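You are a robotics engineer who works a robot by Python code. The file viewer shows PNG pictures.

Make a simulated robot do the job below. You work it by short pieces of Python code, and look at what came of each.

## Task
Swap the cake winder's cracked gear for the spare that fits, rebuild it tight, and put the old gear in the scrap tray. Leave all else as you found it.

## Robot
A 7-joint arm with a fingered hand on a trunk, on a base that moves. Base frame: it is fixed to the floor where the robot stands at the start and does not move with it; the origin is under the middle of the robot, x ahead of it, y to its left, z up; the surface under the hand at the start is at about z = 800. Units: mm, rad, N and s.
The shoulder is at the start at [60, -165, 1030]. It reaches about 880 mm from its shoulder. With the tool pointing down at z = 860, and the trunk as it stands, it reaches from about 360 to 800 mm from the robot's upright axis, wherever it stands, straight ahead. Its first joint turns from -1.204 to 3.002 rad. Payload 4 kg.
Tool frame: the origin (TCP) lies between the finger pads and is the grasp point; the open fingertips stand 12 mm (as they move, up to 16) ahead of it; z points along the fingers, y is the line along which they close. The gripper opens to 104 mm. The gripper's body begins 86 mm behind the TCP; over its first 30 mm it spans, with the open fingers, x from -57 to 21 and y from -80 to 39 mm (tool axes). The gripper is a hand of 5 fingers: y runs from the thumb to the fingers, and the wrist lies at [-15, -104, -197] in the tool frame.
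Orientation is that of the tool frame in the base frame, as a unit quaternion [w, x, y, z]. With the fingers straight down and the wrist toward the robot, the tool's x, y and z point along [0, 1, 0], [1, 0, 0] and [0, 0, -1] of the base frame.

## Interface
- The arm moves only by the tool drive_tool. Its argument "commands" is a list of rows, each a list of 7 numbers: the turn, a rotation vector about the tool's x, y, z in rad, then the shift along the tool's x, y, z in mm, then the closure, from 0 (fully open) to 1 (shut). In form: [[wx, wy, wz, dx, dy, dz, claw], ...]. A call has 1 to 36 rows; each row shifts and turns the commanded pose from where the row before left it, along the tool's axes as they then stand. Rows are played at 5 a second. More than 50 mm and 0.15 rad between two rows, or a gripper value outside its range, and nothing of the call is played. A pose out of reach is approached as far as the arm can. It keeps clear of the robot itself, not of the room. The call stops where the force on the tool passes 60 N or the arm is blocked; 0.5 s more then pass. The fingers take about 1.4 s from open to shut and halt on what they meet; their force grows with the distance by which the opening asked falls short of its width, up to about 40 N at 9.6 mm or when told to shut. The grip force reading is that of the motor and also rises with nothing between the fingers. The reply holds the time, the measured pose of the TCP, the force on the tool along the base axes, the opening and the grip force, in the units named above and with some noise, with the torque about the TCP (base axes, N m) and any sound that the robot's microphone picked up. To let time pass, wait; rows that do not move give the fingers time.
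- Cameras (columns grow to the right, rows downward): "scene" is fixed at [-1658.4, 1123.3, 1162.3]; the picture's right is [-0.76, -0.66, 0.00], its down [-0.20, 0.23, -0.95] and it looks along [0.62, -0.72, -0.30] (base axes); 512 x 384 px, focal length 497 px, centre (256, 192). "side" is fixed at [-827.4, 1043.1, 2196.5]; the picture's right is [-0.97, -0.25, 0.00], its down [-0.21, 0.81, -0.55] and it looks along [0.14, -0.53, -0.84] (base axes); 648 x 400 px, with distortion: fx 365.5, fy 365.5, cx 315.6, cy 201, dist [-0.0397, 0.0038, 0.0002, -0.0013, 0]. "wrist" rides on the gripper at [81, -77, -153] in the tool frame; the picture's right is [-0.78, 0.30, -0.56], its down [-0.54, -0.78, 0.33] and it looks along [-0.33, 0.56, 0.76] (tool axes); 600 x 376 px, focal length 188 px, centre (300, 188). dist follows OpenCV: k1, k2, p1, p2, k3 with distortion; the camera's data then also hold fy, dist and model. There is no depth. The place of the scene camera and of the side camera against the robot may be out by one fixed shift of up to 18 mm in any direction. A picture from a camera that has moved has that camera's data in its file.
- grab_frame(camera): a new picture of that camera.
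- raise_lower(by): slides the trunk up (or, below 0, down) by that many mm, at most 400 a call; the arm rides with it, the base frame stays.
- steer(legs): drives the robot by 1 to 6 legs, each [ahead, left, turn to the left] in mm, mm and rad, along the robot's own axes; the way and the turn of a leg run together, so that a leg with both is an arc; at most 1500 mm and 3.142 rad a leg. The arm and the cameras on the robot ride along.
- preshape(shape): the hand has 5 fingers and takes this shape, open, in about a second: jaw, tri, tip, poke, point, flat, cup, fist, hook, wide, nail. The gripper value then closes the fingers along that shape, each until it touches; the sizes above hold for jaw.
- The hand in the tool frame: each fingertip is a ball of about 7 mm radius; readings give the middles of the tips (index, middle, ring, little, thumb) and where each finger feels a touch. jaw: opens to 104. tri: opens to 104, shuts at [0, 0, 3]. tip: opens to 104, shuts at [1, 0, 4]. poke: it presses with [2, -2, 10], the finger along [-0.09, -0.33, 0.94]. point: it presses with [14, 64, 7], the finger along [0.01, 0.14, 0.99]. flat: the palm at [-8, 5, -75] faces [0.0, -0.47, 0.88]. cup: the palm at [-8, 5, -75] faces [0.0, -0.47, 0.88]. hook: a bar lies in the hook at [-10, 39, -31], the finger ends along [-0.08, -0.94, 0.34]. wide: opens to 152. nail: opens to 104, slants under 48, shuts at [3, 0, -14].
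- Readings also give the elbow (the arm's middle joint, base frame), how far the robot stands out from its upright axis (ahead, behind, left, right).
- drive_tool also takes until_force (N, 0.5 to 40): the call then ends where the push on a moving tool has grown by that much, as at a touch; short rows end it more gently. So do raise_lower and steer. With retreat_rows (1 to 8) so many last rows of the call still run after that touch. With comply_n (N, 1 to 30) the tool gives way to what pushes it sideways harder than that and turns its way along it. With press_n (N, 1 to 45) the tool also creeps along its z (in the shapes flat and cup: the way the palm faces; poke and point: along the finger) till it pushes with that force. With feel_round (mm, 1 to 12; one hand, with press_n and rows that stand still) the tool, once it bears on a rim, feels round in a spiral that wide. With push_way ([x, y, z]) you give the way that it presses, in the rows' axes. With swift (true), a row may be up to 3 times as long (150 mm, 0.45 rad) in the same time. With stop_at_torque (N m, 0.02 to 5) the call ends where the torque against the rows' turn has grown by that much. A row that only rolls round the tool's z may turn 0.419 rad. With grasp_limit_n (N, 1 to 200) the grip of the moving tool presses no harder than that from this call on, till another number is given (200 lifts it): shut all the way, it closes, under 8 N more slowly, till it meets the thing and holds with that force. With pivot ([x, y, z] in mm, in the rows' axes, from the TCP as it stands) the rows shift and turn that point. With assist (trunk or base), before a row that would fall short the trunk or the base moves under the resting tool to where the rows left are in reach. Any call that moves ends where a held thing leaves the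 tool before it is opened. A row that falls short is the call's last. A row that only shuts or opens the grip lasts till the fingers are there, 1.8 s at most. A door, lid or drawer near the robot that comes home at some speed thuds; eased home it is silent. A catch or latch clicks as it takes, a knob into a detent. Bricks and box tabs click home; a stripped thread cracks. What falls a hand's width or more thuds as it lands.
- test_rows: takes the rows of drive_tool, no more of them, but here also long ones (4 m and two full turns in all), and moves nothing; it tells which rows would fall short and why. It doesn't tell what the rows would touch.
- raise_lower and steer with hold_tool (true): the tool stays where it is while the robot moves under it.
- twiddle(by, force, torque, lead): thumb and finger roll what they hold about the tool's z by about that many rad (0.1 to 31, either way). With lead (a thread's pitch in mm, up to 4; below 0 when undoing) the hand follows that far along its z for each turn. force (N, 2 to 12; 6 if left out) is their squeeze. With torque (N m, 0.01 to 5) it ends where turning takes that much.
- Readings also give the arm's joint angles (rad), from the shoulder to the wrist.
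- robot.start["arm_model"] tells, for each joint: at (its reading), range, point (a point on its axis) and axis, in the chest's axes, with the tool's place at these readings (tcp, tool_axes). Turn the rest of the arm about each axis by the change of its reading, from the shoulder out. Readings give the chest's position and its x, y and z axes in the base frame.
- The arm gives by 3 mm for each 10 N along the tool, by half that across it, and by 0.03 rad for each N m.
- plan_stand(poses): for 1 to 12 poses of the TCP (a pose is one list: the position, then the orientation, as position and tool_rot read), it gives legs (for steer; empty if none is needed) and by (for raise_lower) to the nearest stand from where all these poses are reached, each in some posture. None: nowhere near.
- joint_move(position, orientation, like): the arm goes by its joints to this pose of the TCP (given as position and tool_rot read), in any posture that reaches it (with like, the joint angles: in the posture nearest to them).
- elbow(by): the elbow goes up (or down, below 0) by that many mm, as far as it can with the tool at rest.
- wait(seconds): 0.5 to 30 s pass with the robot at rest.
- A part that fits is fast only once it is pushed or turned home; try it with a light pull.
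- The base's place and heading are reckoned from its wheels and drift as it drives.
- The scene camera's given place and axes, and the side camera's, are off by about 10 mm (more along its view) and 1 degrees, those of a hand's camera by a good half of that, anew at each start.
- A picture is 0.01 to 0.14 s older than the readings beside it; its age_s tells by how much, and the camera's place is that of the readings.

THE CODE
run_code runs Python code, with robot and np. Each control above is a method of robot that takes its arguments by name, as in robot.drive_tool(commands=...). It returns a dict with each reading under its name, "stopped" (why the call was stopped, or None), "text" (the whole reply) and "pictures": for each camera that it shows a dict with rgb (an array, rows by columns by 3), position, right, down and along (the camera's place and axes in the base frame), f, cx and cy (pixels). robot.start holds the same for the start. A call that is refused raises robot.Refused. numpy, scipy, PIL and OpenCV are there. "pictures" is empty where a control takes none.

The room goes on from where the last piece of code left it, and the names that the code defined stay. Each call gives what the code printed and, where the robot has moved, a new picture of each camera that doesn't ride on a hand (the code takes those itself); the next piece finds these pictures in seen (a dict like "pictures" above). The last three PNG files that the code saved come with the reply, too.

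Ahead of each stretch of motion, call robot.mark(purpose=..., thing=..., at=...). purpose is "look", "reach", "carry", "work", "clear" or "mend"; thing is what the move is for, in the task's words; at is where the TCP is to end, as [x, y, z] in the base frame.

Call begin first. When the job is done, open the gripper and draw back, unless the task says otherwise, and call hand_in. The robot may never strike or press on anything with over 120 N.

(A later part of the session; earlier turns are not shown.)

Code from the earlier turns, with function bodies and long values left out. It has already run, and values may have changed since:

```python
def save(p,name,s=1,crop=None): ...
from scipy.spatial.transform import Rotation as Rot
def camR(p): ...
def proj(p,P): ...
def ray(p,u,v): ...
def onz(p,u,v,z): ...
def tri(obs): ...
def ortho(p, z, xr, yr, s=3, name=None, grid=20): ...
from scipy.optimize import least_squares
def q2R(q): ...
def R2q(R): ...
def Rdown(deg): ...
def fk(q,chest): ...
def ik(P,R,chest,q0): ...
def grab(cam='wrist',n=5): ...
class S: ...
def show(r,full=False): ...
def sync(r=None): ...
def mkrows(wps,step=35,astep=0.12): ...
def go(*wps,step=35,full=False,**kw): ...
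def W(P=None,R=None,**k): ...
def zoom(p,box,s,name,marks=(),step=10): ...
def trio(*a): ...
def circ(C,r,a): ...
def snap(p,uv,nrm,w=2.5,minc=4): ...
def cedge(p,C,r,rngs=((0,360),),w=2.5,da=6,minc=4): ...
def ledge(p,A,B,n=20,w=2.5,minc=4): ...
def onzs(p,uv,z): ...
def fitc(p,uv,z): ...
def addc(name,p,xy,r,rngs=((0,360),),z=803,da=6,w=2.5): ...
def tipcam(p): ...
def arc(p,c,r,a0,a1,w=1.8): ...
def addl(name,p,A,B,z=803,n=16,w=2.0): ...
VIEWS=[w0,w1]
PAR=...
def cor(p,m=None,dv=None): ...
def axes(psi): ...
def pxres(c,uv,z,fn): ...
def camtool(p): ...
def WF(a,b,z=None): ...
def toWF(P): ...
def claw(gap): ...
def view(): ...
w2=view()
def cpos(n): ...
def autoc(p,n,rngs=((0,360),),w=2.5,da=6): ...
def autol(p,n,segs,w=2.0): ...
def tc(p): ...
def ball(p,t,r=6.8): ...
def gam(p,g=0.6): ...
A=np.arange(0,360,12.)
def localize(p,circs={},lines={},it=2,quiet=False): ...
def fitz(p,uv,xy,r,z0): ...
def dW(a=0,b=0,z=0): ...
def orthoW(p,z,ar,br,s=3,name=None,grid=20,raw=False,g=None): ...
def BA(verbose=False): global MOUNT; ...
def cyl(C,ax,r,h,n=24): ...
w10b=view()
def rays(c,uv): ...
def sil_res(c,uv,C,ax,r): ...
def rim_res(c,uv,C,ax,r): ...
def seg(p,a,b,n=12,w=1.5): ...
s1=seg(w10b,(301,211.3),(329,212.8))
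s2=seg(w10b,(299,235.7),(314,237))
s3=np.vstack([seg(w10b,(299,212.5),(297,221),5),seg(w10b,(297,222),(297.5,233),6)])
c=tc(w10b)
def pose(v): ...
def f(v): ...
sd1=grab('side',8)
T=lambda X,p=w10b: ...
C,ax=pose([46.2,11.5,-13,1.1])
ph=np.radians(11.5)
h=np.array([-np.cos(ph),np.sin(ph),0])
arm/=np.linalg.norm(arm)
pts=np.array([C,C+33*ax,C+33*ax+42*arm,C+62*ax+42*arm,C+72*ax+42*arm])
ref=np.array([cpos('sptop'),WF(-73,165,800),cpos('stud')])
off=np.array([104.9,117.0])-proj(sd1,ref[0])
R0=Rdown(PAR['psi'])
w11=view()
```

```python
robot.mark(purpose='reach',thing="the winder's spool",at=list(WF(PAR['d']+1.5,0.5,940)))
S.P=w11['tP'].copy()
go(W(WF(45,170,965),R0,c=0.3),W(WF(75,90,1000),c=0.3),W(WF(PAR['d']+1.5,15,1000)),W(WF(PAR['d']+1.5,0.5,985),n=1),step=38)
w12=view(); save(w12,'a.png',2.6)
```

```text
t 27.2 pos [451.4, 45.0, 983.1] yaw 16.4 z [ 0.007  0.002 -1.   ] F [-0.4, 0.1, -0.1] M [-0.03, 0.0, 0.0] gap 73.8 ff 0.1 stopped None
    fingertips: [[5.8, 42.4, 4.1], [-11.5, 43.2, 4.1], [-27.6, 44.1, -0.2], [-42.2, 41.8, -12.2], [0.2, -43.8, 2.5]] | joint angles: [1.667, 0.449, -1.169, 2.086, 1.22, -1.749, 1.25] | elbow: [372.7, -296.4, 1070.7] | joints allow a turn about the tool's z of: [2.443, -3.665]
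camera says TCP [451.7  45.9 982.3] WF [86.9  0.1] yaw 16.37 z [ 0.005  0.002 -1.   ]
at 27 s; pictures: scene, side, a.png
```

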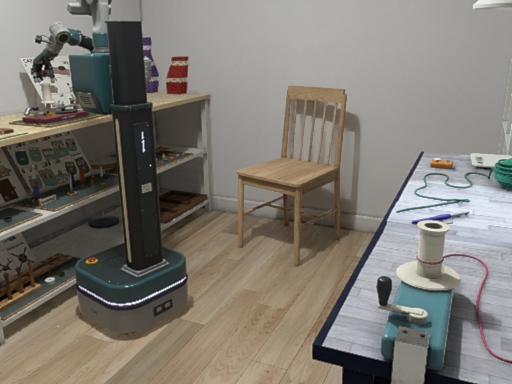

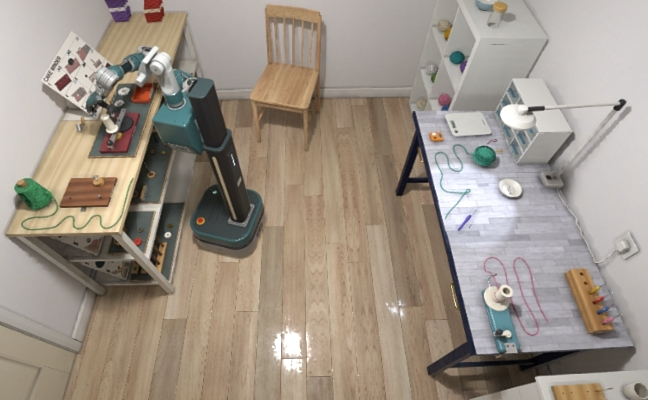

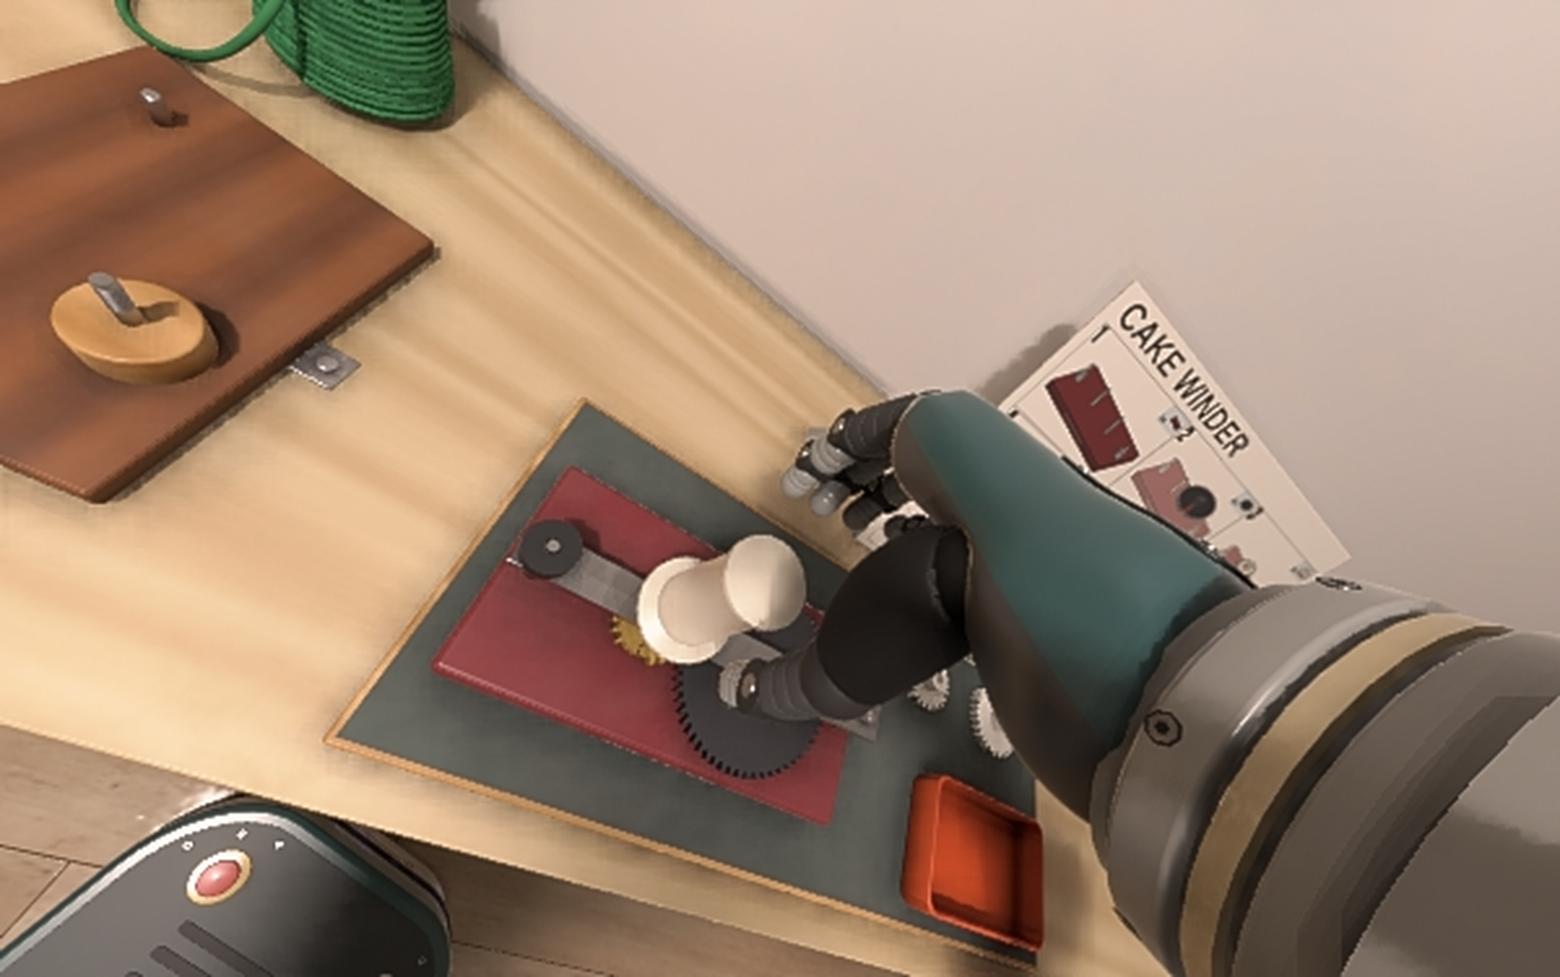

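```python
localize(w12,{'sptop':((-120,110),),'spbot':((60,230),),'stud':((0,360),)},{'bleft':((-62,-15),(35,62)),'mfar':((20,188),),'mleft':((-100,120),),'mnear':((-150,188),),'bright':((-65,-25),)}); VIEWS.append(w12)
BA()
def relocate(p):
    p['lP']=p['tP']+p['dv'][3:]; p['lR']=Rot.from_rotvec(p['dv'][:3]).as_matrix()@p['tR']; return toWF(p['lP']).round(1),p['lP'][2].round(1)
print(relocate(w12))
R0=Rdown(PAR['psi']); S.P=w12['lP'].copy(); S.R=w12['lR'].copy()
go(W(WF(PAR['d']+1.5,0.5,938),R0,c=0.42),step=16)
w13=view()
CS={'stud':((0,360),)}; LS={'bleft':((-62,-15),(35,62)),'mfar':((60,188),),'mleft':((-100,120),),'mnear':((-150,188),),'bright':((-65,-25),)}
localize(w13,{**CS,'spbot':((80,200),)},LS)
zoom(gam(w13,.9),(180,150,380,300),7,'a.png',w13['marks']+[proj(cor(w13),circ(cpos('sptop'),PAR['sptop_r'],A))])
```

```text
dv [-0.8 -0.1 -2.7 -0.3  0.4 -0.1] med res 0.22 TCP WF [87.4 -0. ] 982.2 reading WF [86.2 -0.5] 983.1

mount [10.5 -7.4 -3.7 -2.6  0.4 -5.9] [2.8 1.9 3.7 0.5 0.7 1.2]
views [[0.5, 0.2, -0.4], [0.2, 0.0, -0.1], [0.6, -0.7, 0.2], [-0.4, -0.1, 0.9], [-0.8, -0.7, -0.3], [0.4, 0.5, 0.8], [-0.3, 0.5, -0.8], [-0.2, 0.2, -0.2]]
Ax=475.8(0.7), Ay=-37.7(0.5), psi=16.1(0.3), d=84.5(0.4), d2=160.4(0.7), hub_z=891.0(1.0), hub_r=13.1(0.1), sptop_z=966.1(0.9), sptop_r=20.1(0.1), spbot_z=887.1(1.0), spbot_r=28.2(0.1), stud_z=874.0(1.0), stud_r=3.0(0.0), bz=827.3(1.2), bleft=176.3(0.8), bright=-91.6(0.6), mz=807.9(1.3), mfar=125.9(0.7), mnear=-106.1(0.5), mleft=192.9(0.9), mpsi=16.1(0.3), tip_r=6.7(0.2)
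(array([87.3, -0. ]), np.float64(982.1))
t 28.2 pos [451.7, 43.8, 940.1] yaw 16.3 z [-0.005 -0.004 -1.   ] F [-0.3, 0.6, 0.0] M [0.0, 0.02, 0.02] gap 58.4 ff 0.1 stopped None
    fingertips: [[6.7, 35.3, 4.4], [-10.6, 37.6, 3.5], [-28.6, 38.2, -0.1], [-40.6, 36.1, -10.9], [0.0, -34.7, 3.2]] | joint angles: [1.602, 0.476, -1.243, 2.131, 1.143, -1.695, 1.272] | elbow: [371.7, -305.0, 1049.7] | joints allow a turn about the tool's z of: [2.443, -3.84]
camera says TCP [454.2  44.1 937.5] WF [84.6  2. ] yaw 16.21 z [-0.004 -0.004 -1.   ]
dv [-1.5  1.   0.2 -1.4  0.   1. ] med res 0.19 TCP WF [85.   0.7] 938.5 reading WF [85.  -0.5] 940.1
at 28 s; pictures: scene, side, a.png
```

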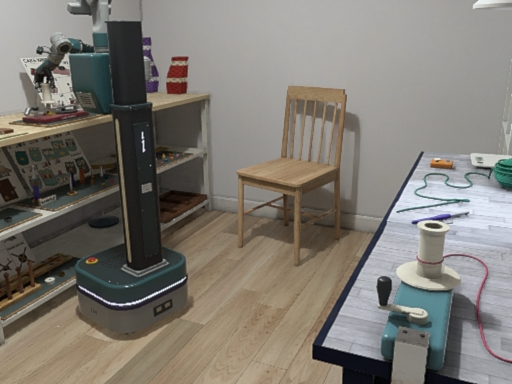

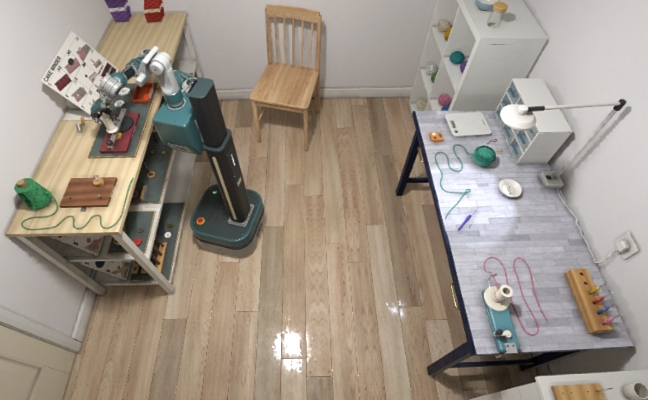

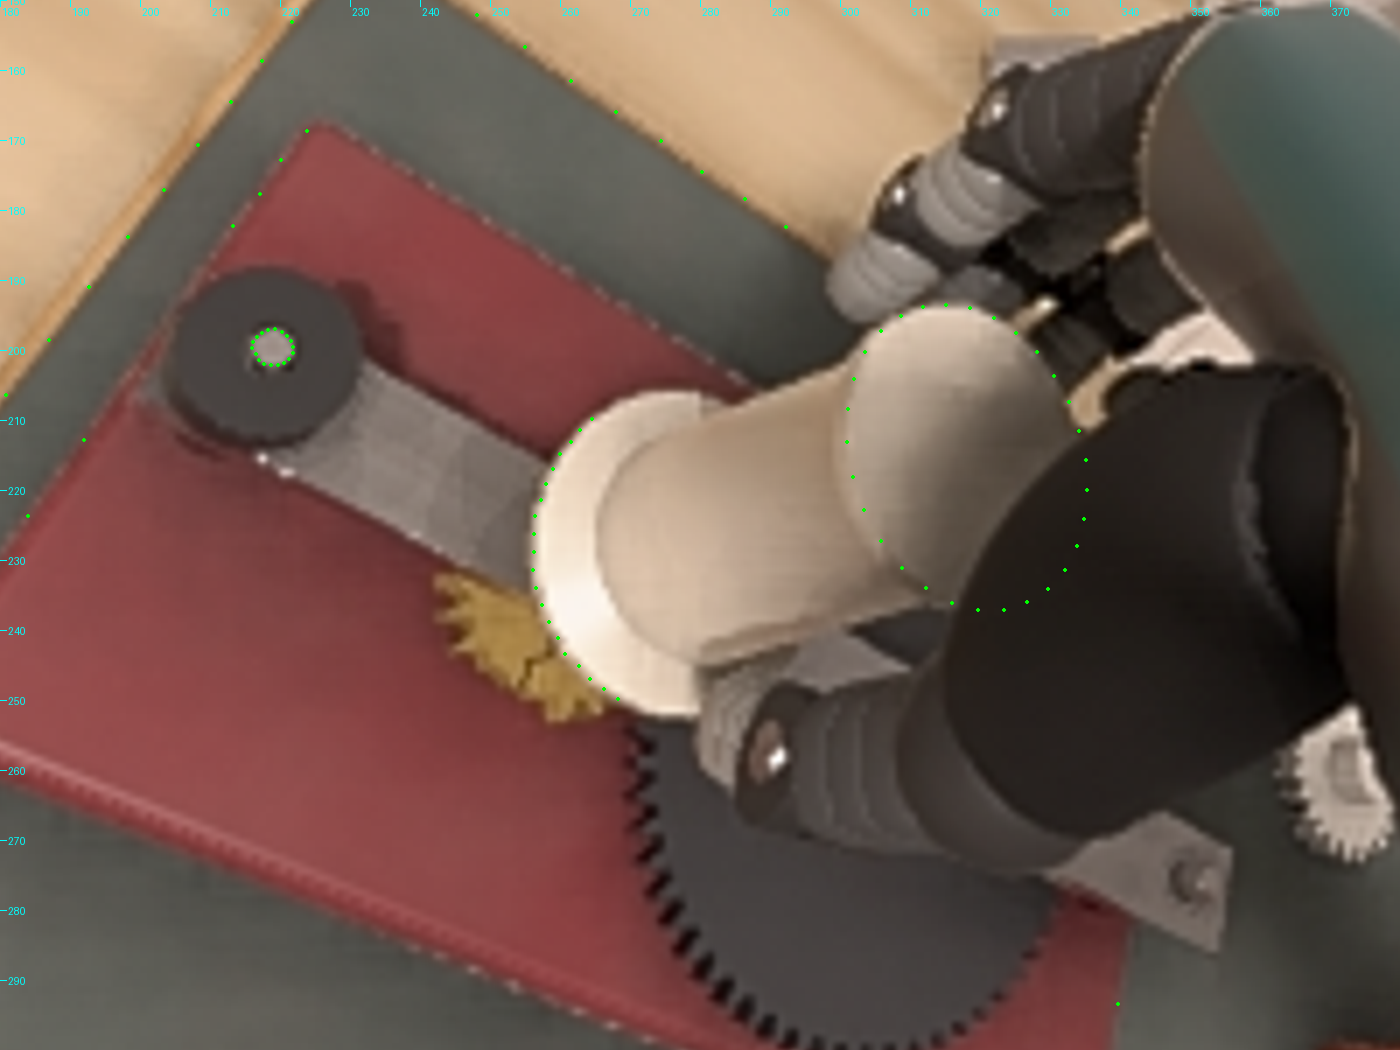

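```python
go(W(S.P+dW(0.8,0,0),c=1.0,n=1),W(n=2),grasp_limit_n=20)
w14=view(); localize(w14,{**CS,'spbot':((80,200),)},LS)
G_spool=dict(P=S.P.copy(),R=S.R.copy(),view=w14,read=S.last)
robot.mark(purpose='work',thing='pull the spool off its axle',at=list(S.P+[0,0,45]))
go(W(S.P+[0,0,10],n=3),W(S.P+[0,0,45],n=5),until_force=25)
w15=view(); localize(w15,CS,LS)
zoom(gam(w14,.9),(200,170,360,290),7,'a.png'); zoom(gam(w15,.9),(200,170,360,290),7,'b.png')
```

```text
t 30.3 pos [451.8, 44.5, 940.3] yaw 16.3 z [-0.005 -0.004 -1.   ] F [-0.6, 0.9, 0.1] M [0.02, 0.02, -0.01] gap 28.5 ff 16.5 stopped None
    mean force: [-0.02, 0.07, -0.3] | fingertips: [[6.4, 21.8, 3.1], [-10.9, 20.9, 3.9], [-26.6, 15.2, -0.3], [-42.9, 17.5, -12.3], [-0.3, -21.5, 3.4]] | touch: [[5.0, 17.4, 4.2], [-7.6, 16.9, 3.9], -, -, [-0.6, -17.2, 2.9]] | joint angles: [1.602, 0.473, -1.241, 2.131, 1.143, -1.696, 1.274] | elbow: [368.7, -303.0, 1048.8] | joints allow a turn about the tool's z of: [2.443, -3.84]
camera says TCP [452.9  45.5 939.6] WF [86.2  1.2] yaw 16.24 z [-0.004 -0.004 -1.   ]
dv [-2.3 -0.4 -0.5 -0.7 -0.3 -0.7] med res 0.25 TCP WF [86.2  0.4] 939.0 reading WF [85.6 -0.2] 940.3
t 32.7 pos [450.6, 45.3, 986.2] yaw 16.3 z [-0.005 -0.004 -1.   ] F [1.0, 0.1, -0.2] M [-0.01, 0.01, -0.04] gap 26.5 ff 20.7 stopped None
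    fingertips: [[6.4, 21.8, 3.1], [-10.9, 20.9, 3.9], [-26.6, 15.2, -0.3], [-42.9, 17.5, -12.3], [-0.3, -21.5, 3.4]] | touch: [[4.8, 17.6, 4.1], [-8.6, 17.3, 3.8], -, -, [-0.3, -16.6, 2.3]] | joint angles: [1.677, 0.45, -1.171, 2.073, 1.239, -1.751, 1.241] | elbow: [371.7, -296.2, 1072.8] | joints allow a turn about the tool's z of: [2.443, -3.665]
camera says TCP [451.   43.7 986. ] WF [85.1 -1.2] yaw 16.3 z [-0.005 -0.004 -1.   ]
dv [-0.5 -0.7 -1.7  0.6  1.1 -1.1] med res 0.22 TCP WF [86.  -0.3] 984.9 reading WF [86.7 -1.1] 986.2
at 33 s; pictures: scene, side, a.png, b.png
```

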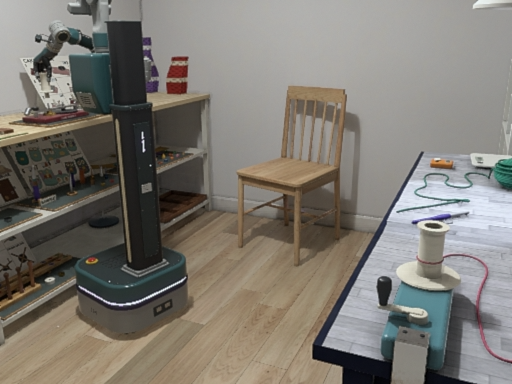

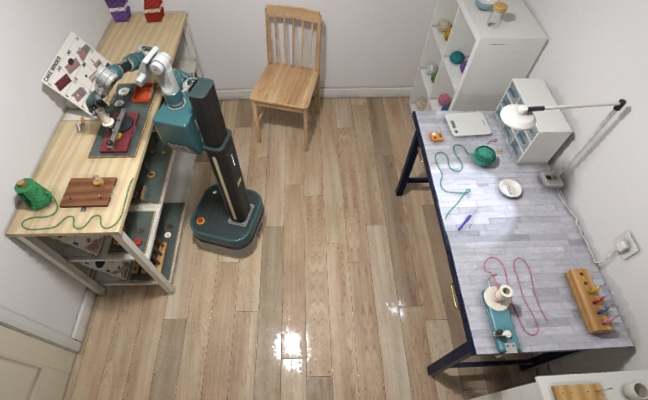

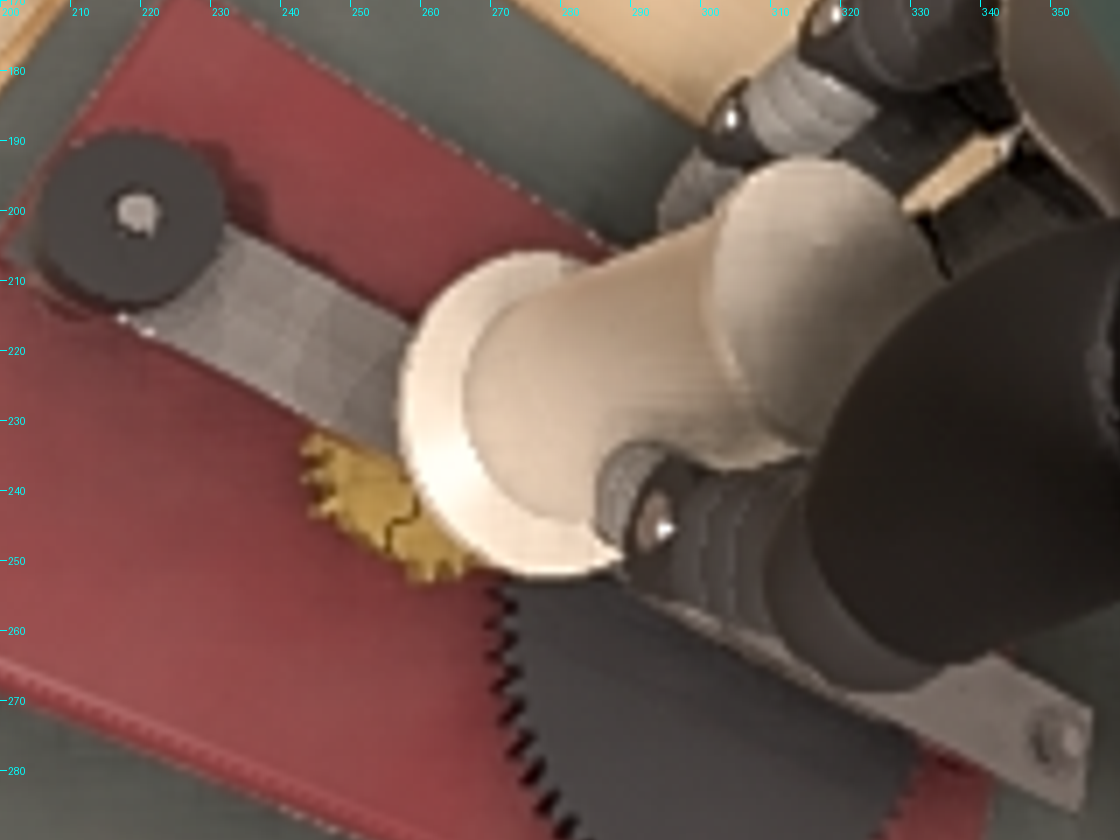

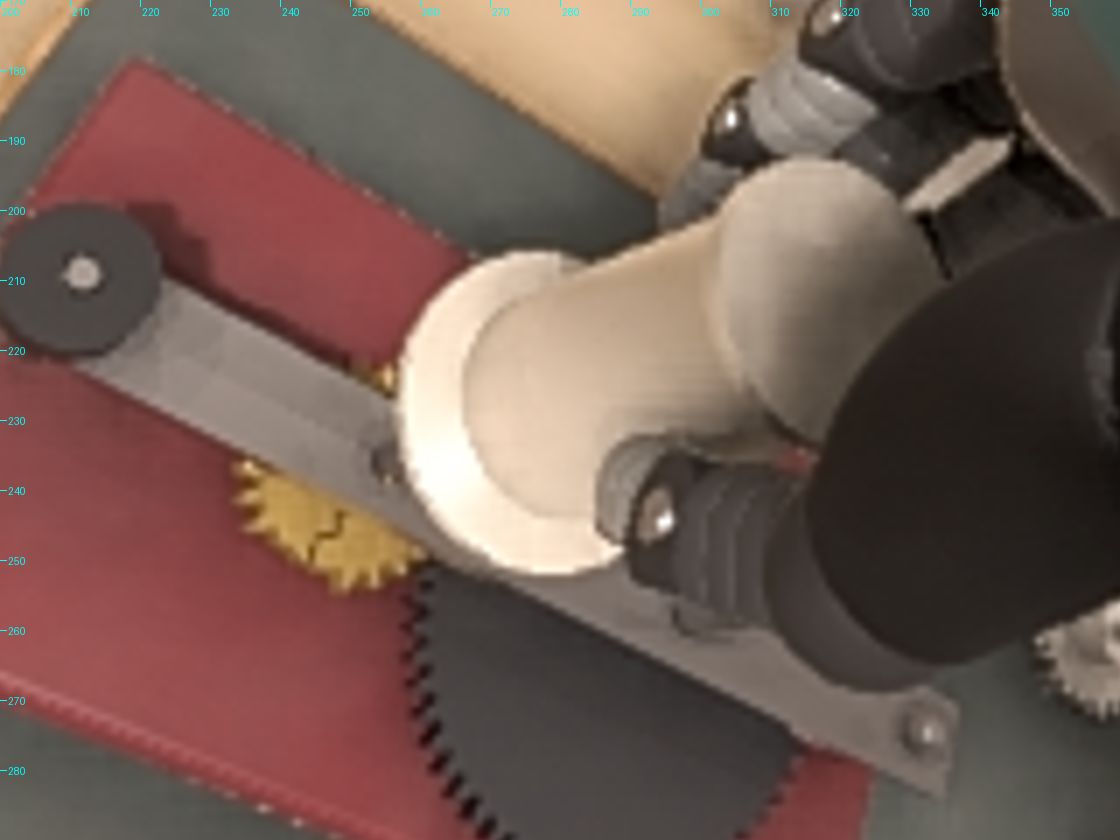

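```python
sc2=grab('scene',10); zoom(gam(sc2,.8),(20,55,90,130),16,'a.png')
print(proj(sc2,[cpos('stud'),WF(PAR['d'],0,887+45),WF(PAR['d'],0,859+45),WF(PAR['d'],0,859)]))
```

```text
[[ 40.44188877 103.96063393]
 [ 52.52846152  88.41428672]
 [ 53.32794846  94.91805902]
 [ 54.59975647 105.26413136]]
at 33 s; pictures: a.png
```

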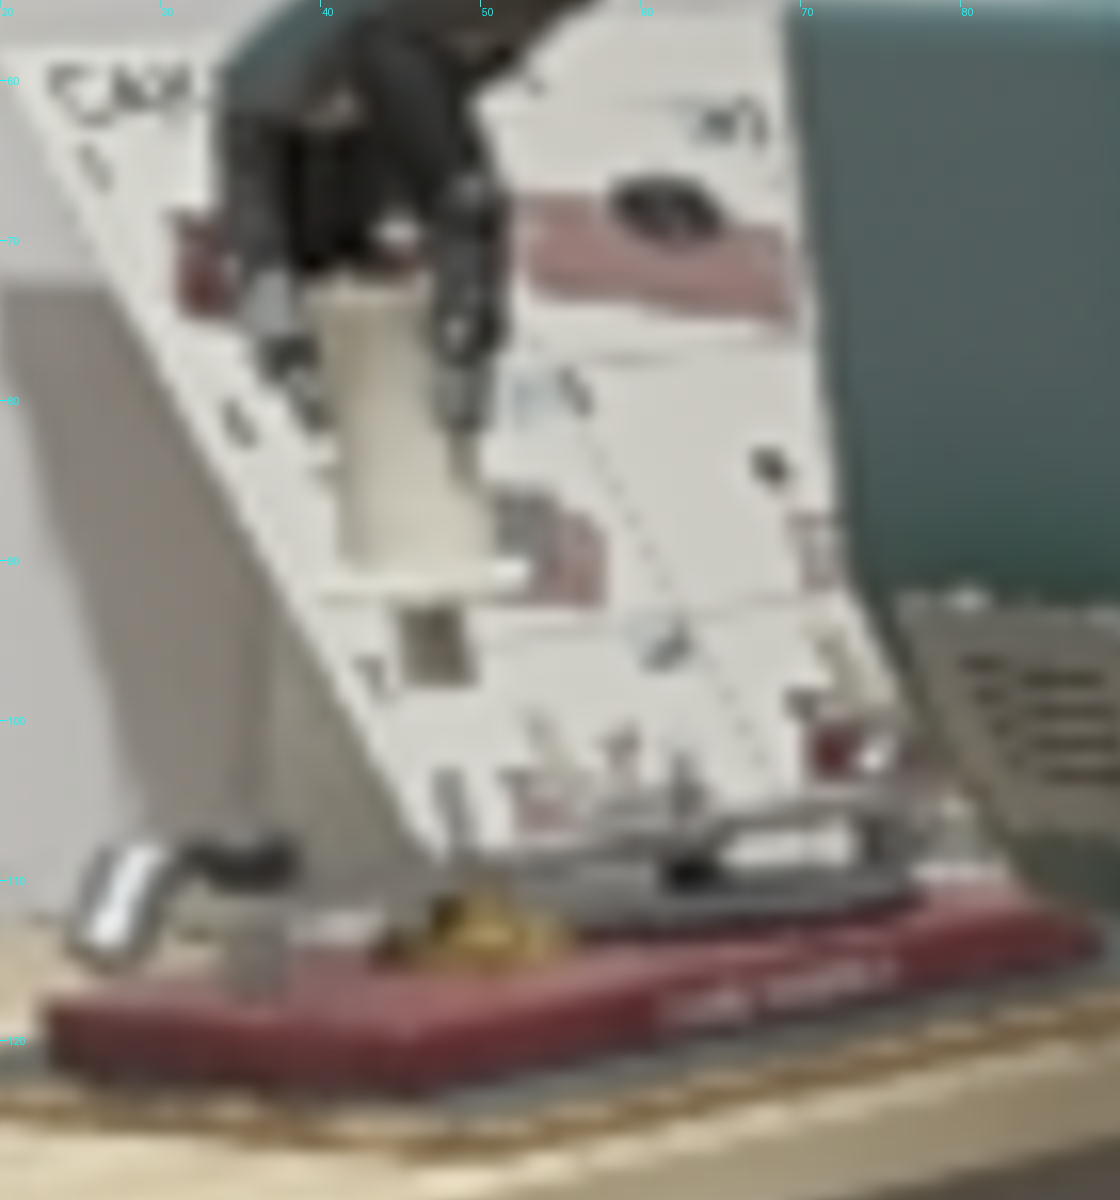

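```python
robot.mark(purpose='carry',thing='the spool, to the free bench behind the mat',at=list(WF(205,240,880)))
go(W(WF(120,70,985)),W(WF(175,180,950)),W(WF(202,234,910)),W(WF(205,240,888),n=2),step=30,grasp_limit_n=14)
w16=view()
go(W(S.P+[0,0,-14],n=10),until_force=2.5)
w17=view(); zoom(gam(w17,.9),(200,170,360,290),7,'a.png'); sc2=grab('scene',10); zoom(gam(sc2,.8),(0,65,60,135),14,'b.png')
```

```text
t 36.4 pos [647.4, 225.0, 891.8] yaw 16.3 z [-0.005 -0.004 -1.   ] F [0.3, -0.1, 0.9] M [0.0, -0.02, -0.04] gap 26.5 ff 14.0 stopped None
    fingertips: [[5.6, 21.2, 3.6], [-10.9, 20.9, 3.9], [-26.6, 15.2, -0.3], [-42.9, 17.5, -12.3], [-0.2, -23.0, 3.6]] | touch: [[5.6, 15.8, 3.9], [-8.8, 16.0, 4.3], -, -, [-1.1, -18.0, 3.3]] | joint angles: [1.642, -0.148, -1.487, 0.967, 1.098, -1.244, 0.892] | elbow: [391.7, -96.1, 1056.8] | joints allow a turn about the tool's z of: [0.524, -1.047]
camera says TCP [650.2 225.  890.3] WF [204.  240.4] yaw 16.24 z [-0.004 -0.003 -1.   ]
t 39.0 pos [649.8, 224.6, 879.0] yaw 16.2 z [-0.005 -0.004 -1.   ] F [-0.5, 0.1, -0.5] M [0.0, 0.0, 0.01] gap 26.1 ff 14.2 stopped stopped in row 10: the force on the tool changed by as much as was asked; the commanded pose now lies on the row's line, as far along as the tool got
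    fingertips: [[5.6, 21.2, 3.6], [-11.1, 20.1, 3.4], [-26.6, 15.2, -0.3], [-42.9, 17.5, -12.3], [-0.2, -23.0, 3.6]] | touch: [[3.4, 17.3, 3.9], [-9.0, 15.6, 4.6], -, -, [-1.1, -17.6, 3.1]] | joint angles: [1.623, -0.145, -1.494, 0.974, 1.08, -1.234, 0.902] | elbow: [391.7, -96.5, 1050.8] | joints allow a turn about the tool's z of: [0.524, -1.047] | stopped in row 10: the force on the tool changed by as much as was asked; the commanded pose now lies on the row's line, as far along as the tool got
camera says TCP [649.4 224.1 878.6] WF [203.3 239.5] yaw 16.21 z [-0.004 -0.003 -1.   ]
at 39 s; pictures: scene, side, a.png, b.png
```

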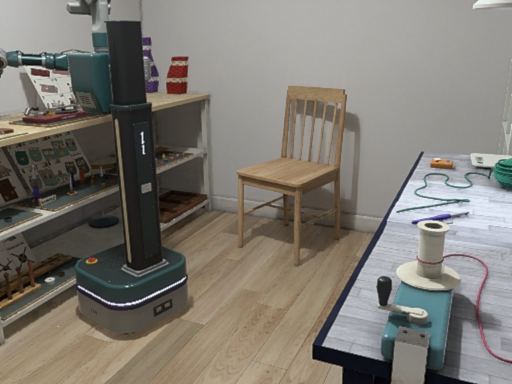

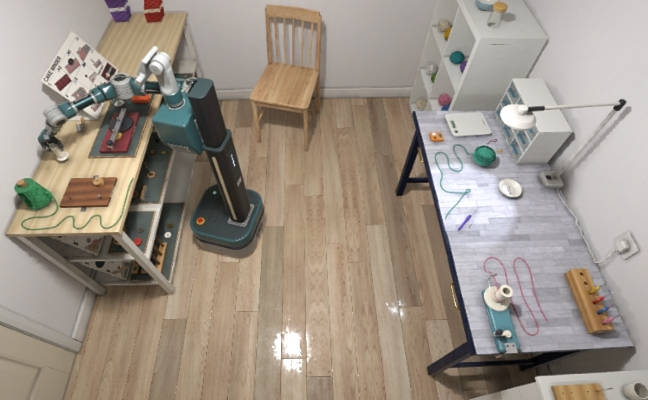

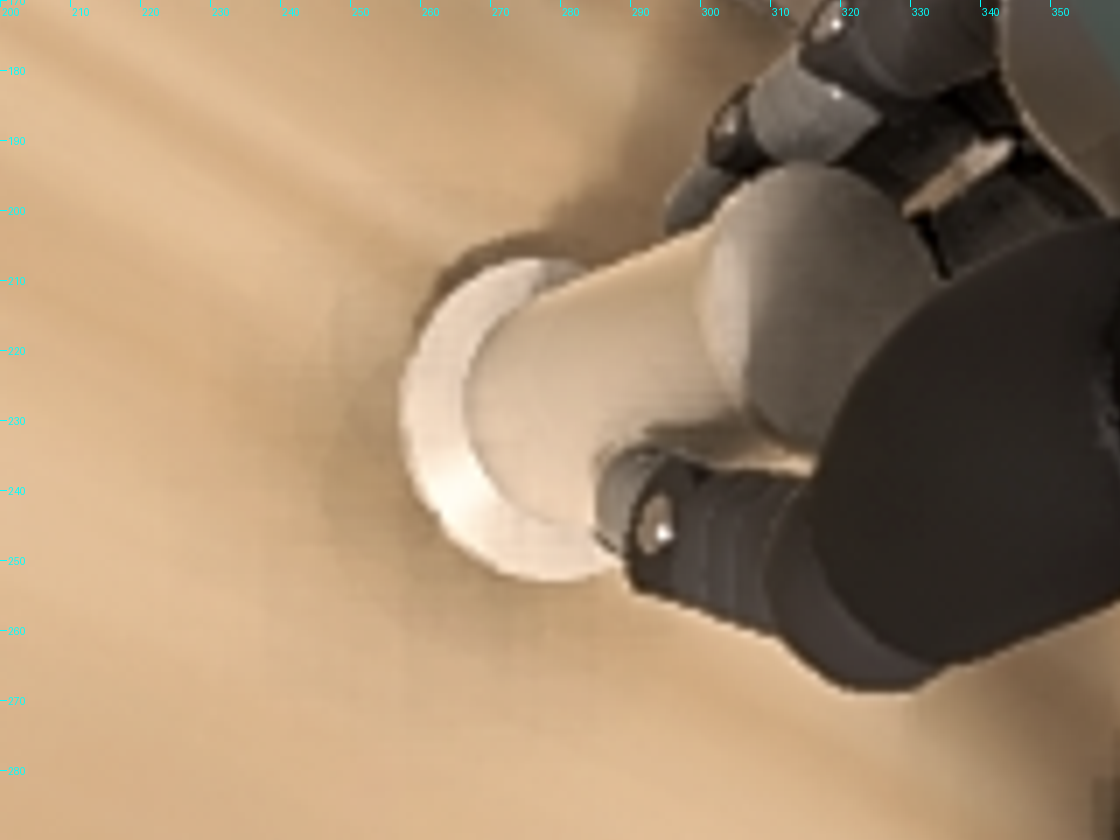

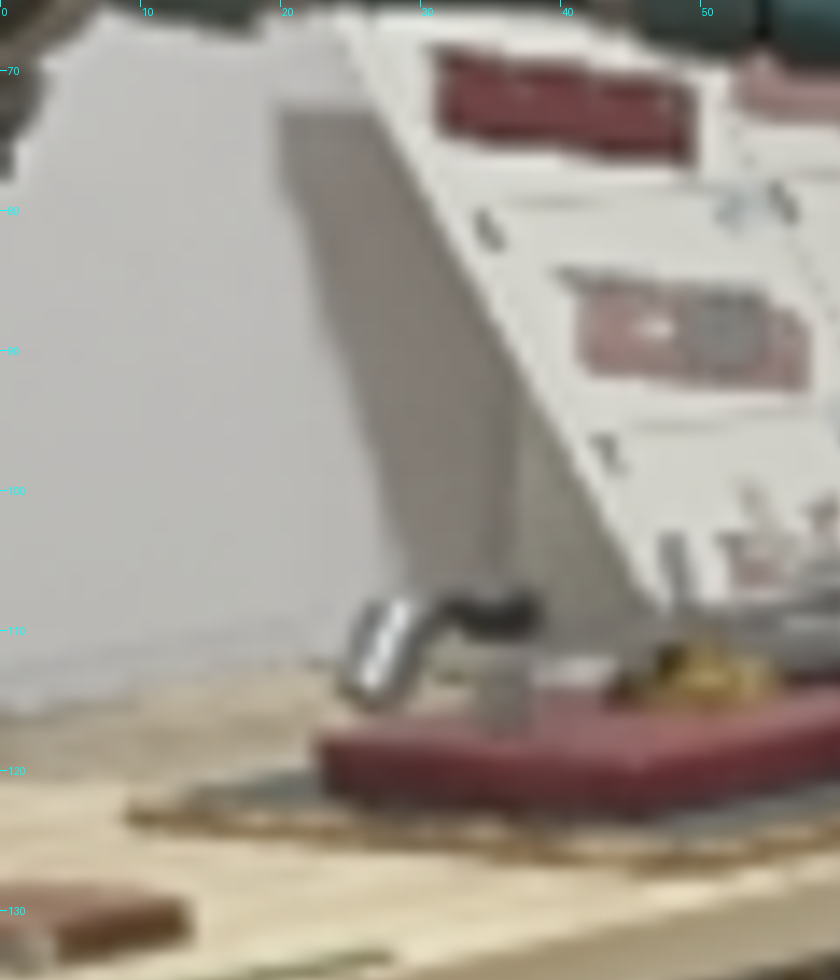

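```python
PK_spool=dict(P=S.P.copy(),R=S.R.copy(),view=w17,read=S.last)
robot.mark(purpose='clear',thing='let go of the spool',at=list(S.P+[0,0,60]))
go(W(c=0.72,n=1),W(c=0.62,n=2))
w18=view(); zoom(gam(w18,.9),(200,170,360,290),7,'a.png')
```

```text
t 40.4 pos [648.9, 223.1, 877.2] yaw 16.2 z [-0.005 -0.004 -1.   ] F [-0.8, 0.6, -0.6] M [0.0, 0.01, 0.01] gap 37.7 ff 0.0 stopped None
    mean force: [-0.17, 0.11, 0.28] | fingertips: [[6.3, 27.1, 4.4], [-11.1, 27.5, 4.2], [-27.9, 27.3, -0.2], [-43.3, 28.9, -11.8], [-0.4, -27.9, 3.3]] | joint angles: [1.621, -0.143, -1.494, 0.976, 1.08, -1.232, 0.901] | elbow: [395.6, -97.5, 1051.2] | joints allow a turn about the tool's z of: [0.524, -1.047]
camera says TCP [650.4 224.4 877.8] WF [203.4 240.5] yaw 16.19 z [-0.005 -0.003 -1.   ]
at 40 s; pictures: scene, side, a.png
```

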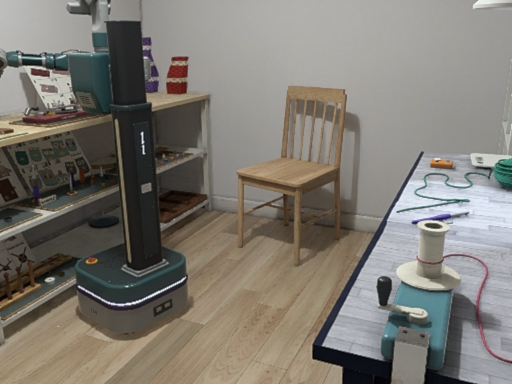

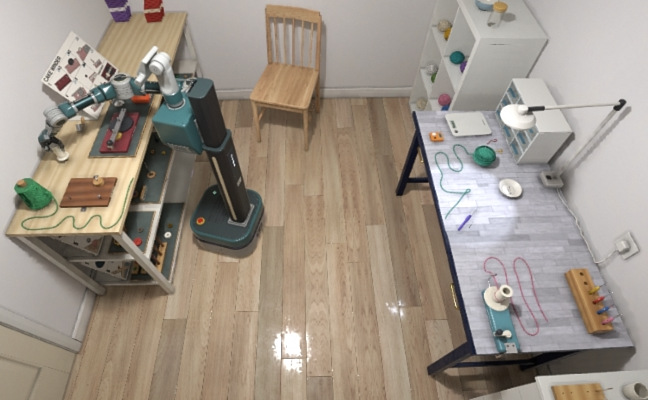

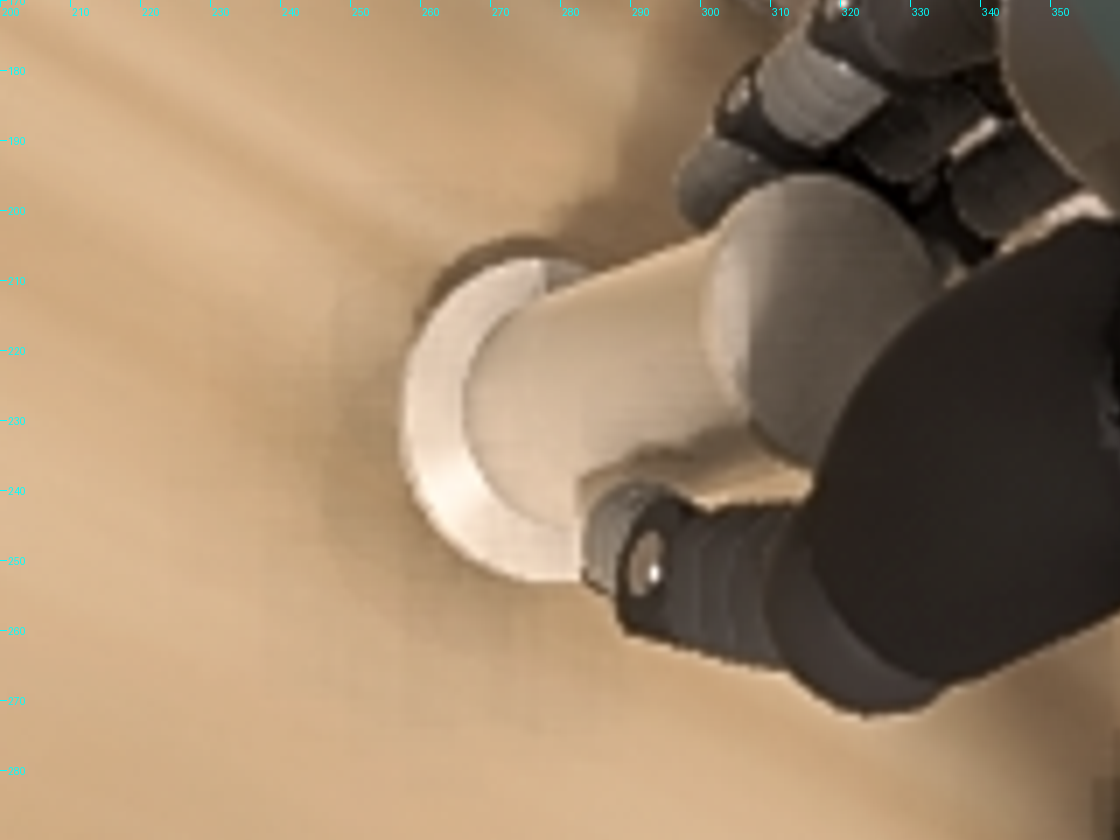

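```python
go(W(S.P+[0,0,4],c=0.36,n=2),W(S.P+[0,0,55],n=3))
robot.mark(purpose='reach',thing="the winder's thumb nut",at=list(WF(PAR['d2'],0,905)))
go(W(WF(190,160,945)),W(WF(168,50,930)),W(WF(PAR['d2'],0,905),R0),step=38)
w19=view(); localize(w19,CS,{'bleft':((-62,-15),(35,62)),'mfar':((120,188),),'mleft':((-100,120),),'mnear':((-150,188),),'bright':((-65,-25),)}); VIEWS.append(w19)
save(w19,'a.png',2.6)
nut=[circ(WF(PAR['d2'],0,872.5),15.5,A),circ(WF(PAR['d2'],0,864.5),15.5,A)]
bar=np.array([WF(a,b,858) for a in np.arange(-88,177,8) for b in (-12,12)])
zoom(gam(w2,.6),(90,90,200,190),12,'b.png',[proj(cor(w2),x) for x in nut+[bar]])
zoom(gam(w19,.7),(240,170,370,300),10,'c.png',[proj(cor(w19),x) for x in nut+[bar]])
```

```text
t 41.8 pos [648.4, 225.8, 933.6] yaw 16.2 z [-0.005 -0.004 -1.   ] F [0.0, 0.2, -0.3] M [0.0, -0.01, 0.0] gap 66.9 ff 0.1 stopped None
    fingertips: [[5.6, 40.3, 4.0], [-11.8, 41.9, 4.4], [-28.0, 41.5, -0.5], [-42.3, 41.2, -11.9], [-0.9, -40.7, 3.4]] | joint angles: [1.723, -0.162, -1.487, 0.927, 1.178, -1.269, 0.857] | elbow: [386.1, -88.4, 1085.9] | joints allow a turn about the tool's z of: [0.524, -1.047]
t 44.5 pos [430.4, 117.2, 903.2] yaw 16.1 z [ 0.004  0.005 -1.   ] F [0.7, 0.4, 0.1] M [-0.02, -0.01, -0.02] gap 66.9 ff 0.1 stopped None
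    fingertips: [[5.6, 40.3, 4.0], [-11.8, 41.9, 4.4], [-28.0, 41.5, -0.5], [-42.3, 41.2, -11.9], [-0.9, -40.7, 3.4]] | joint angles: [1.758, 0.288, -1.508, 2.086, 1.133, -1.55, 1.527] | elbow: [388.0, -244.3, 1091.7] | joints allow a turn about the tool's z of: [2.094, -4.014]
camera says TCP [431.8 117.2 903.2] WF [161.    0.8] yaw 16.16 z [ 0.004  0.004 -1.   ]
dv [-1.2  1.8 -0.9 -1.  -0.8 -1.3] med res 0.35 TCP WF [160.5  -0.4] 901.9 reading WF [161.4  -0.6] 903.2
at 45 s; pictures: scene, side, a.png, b.png, c.png
```

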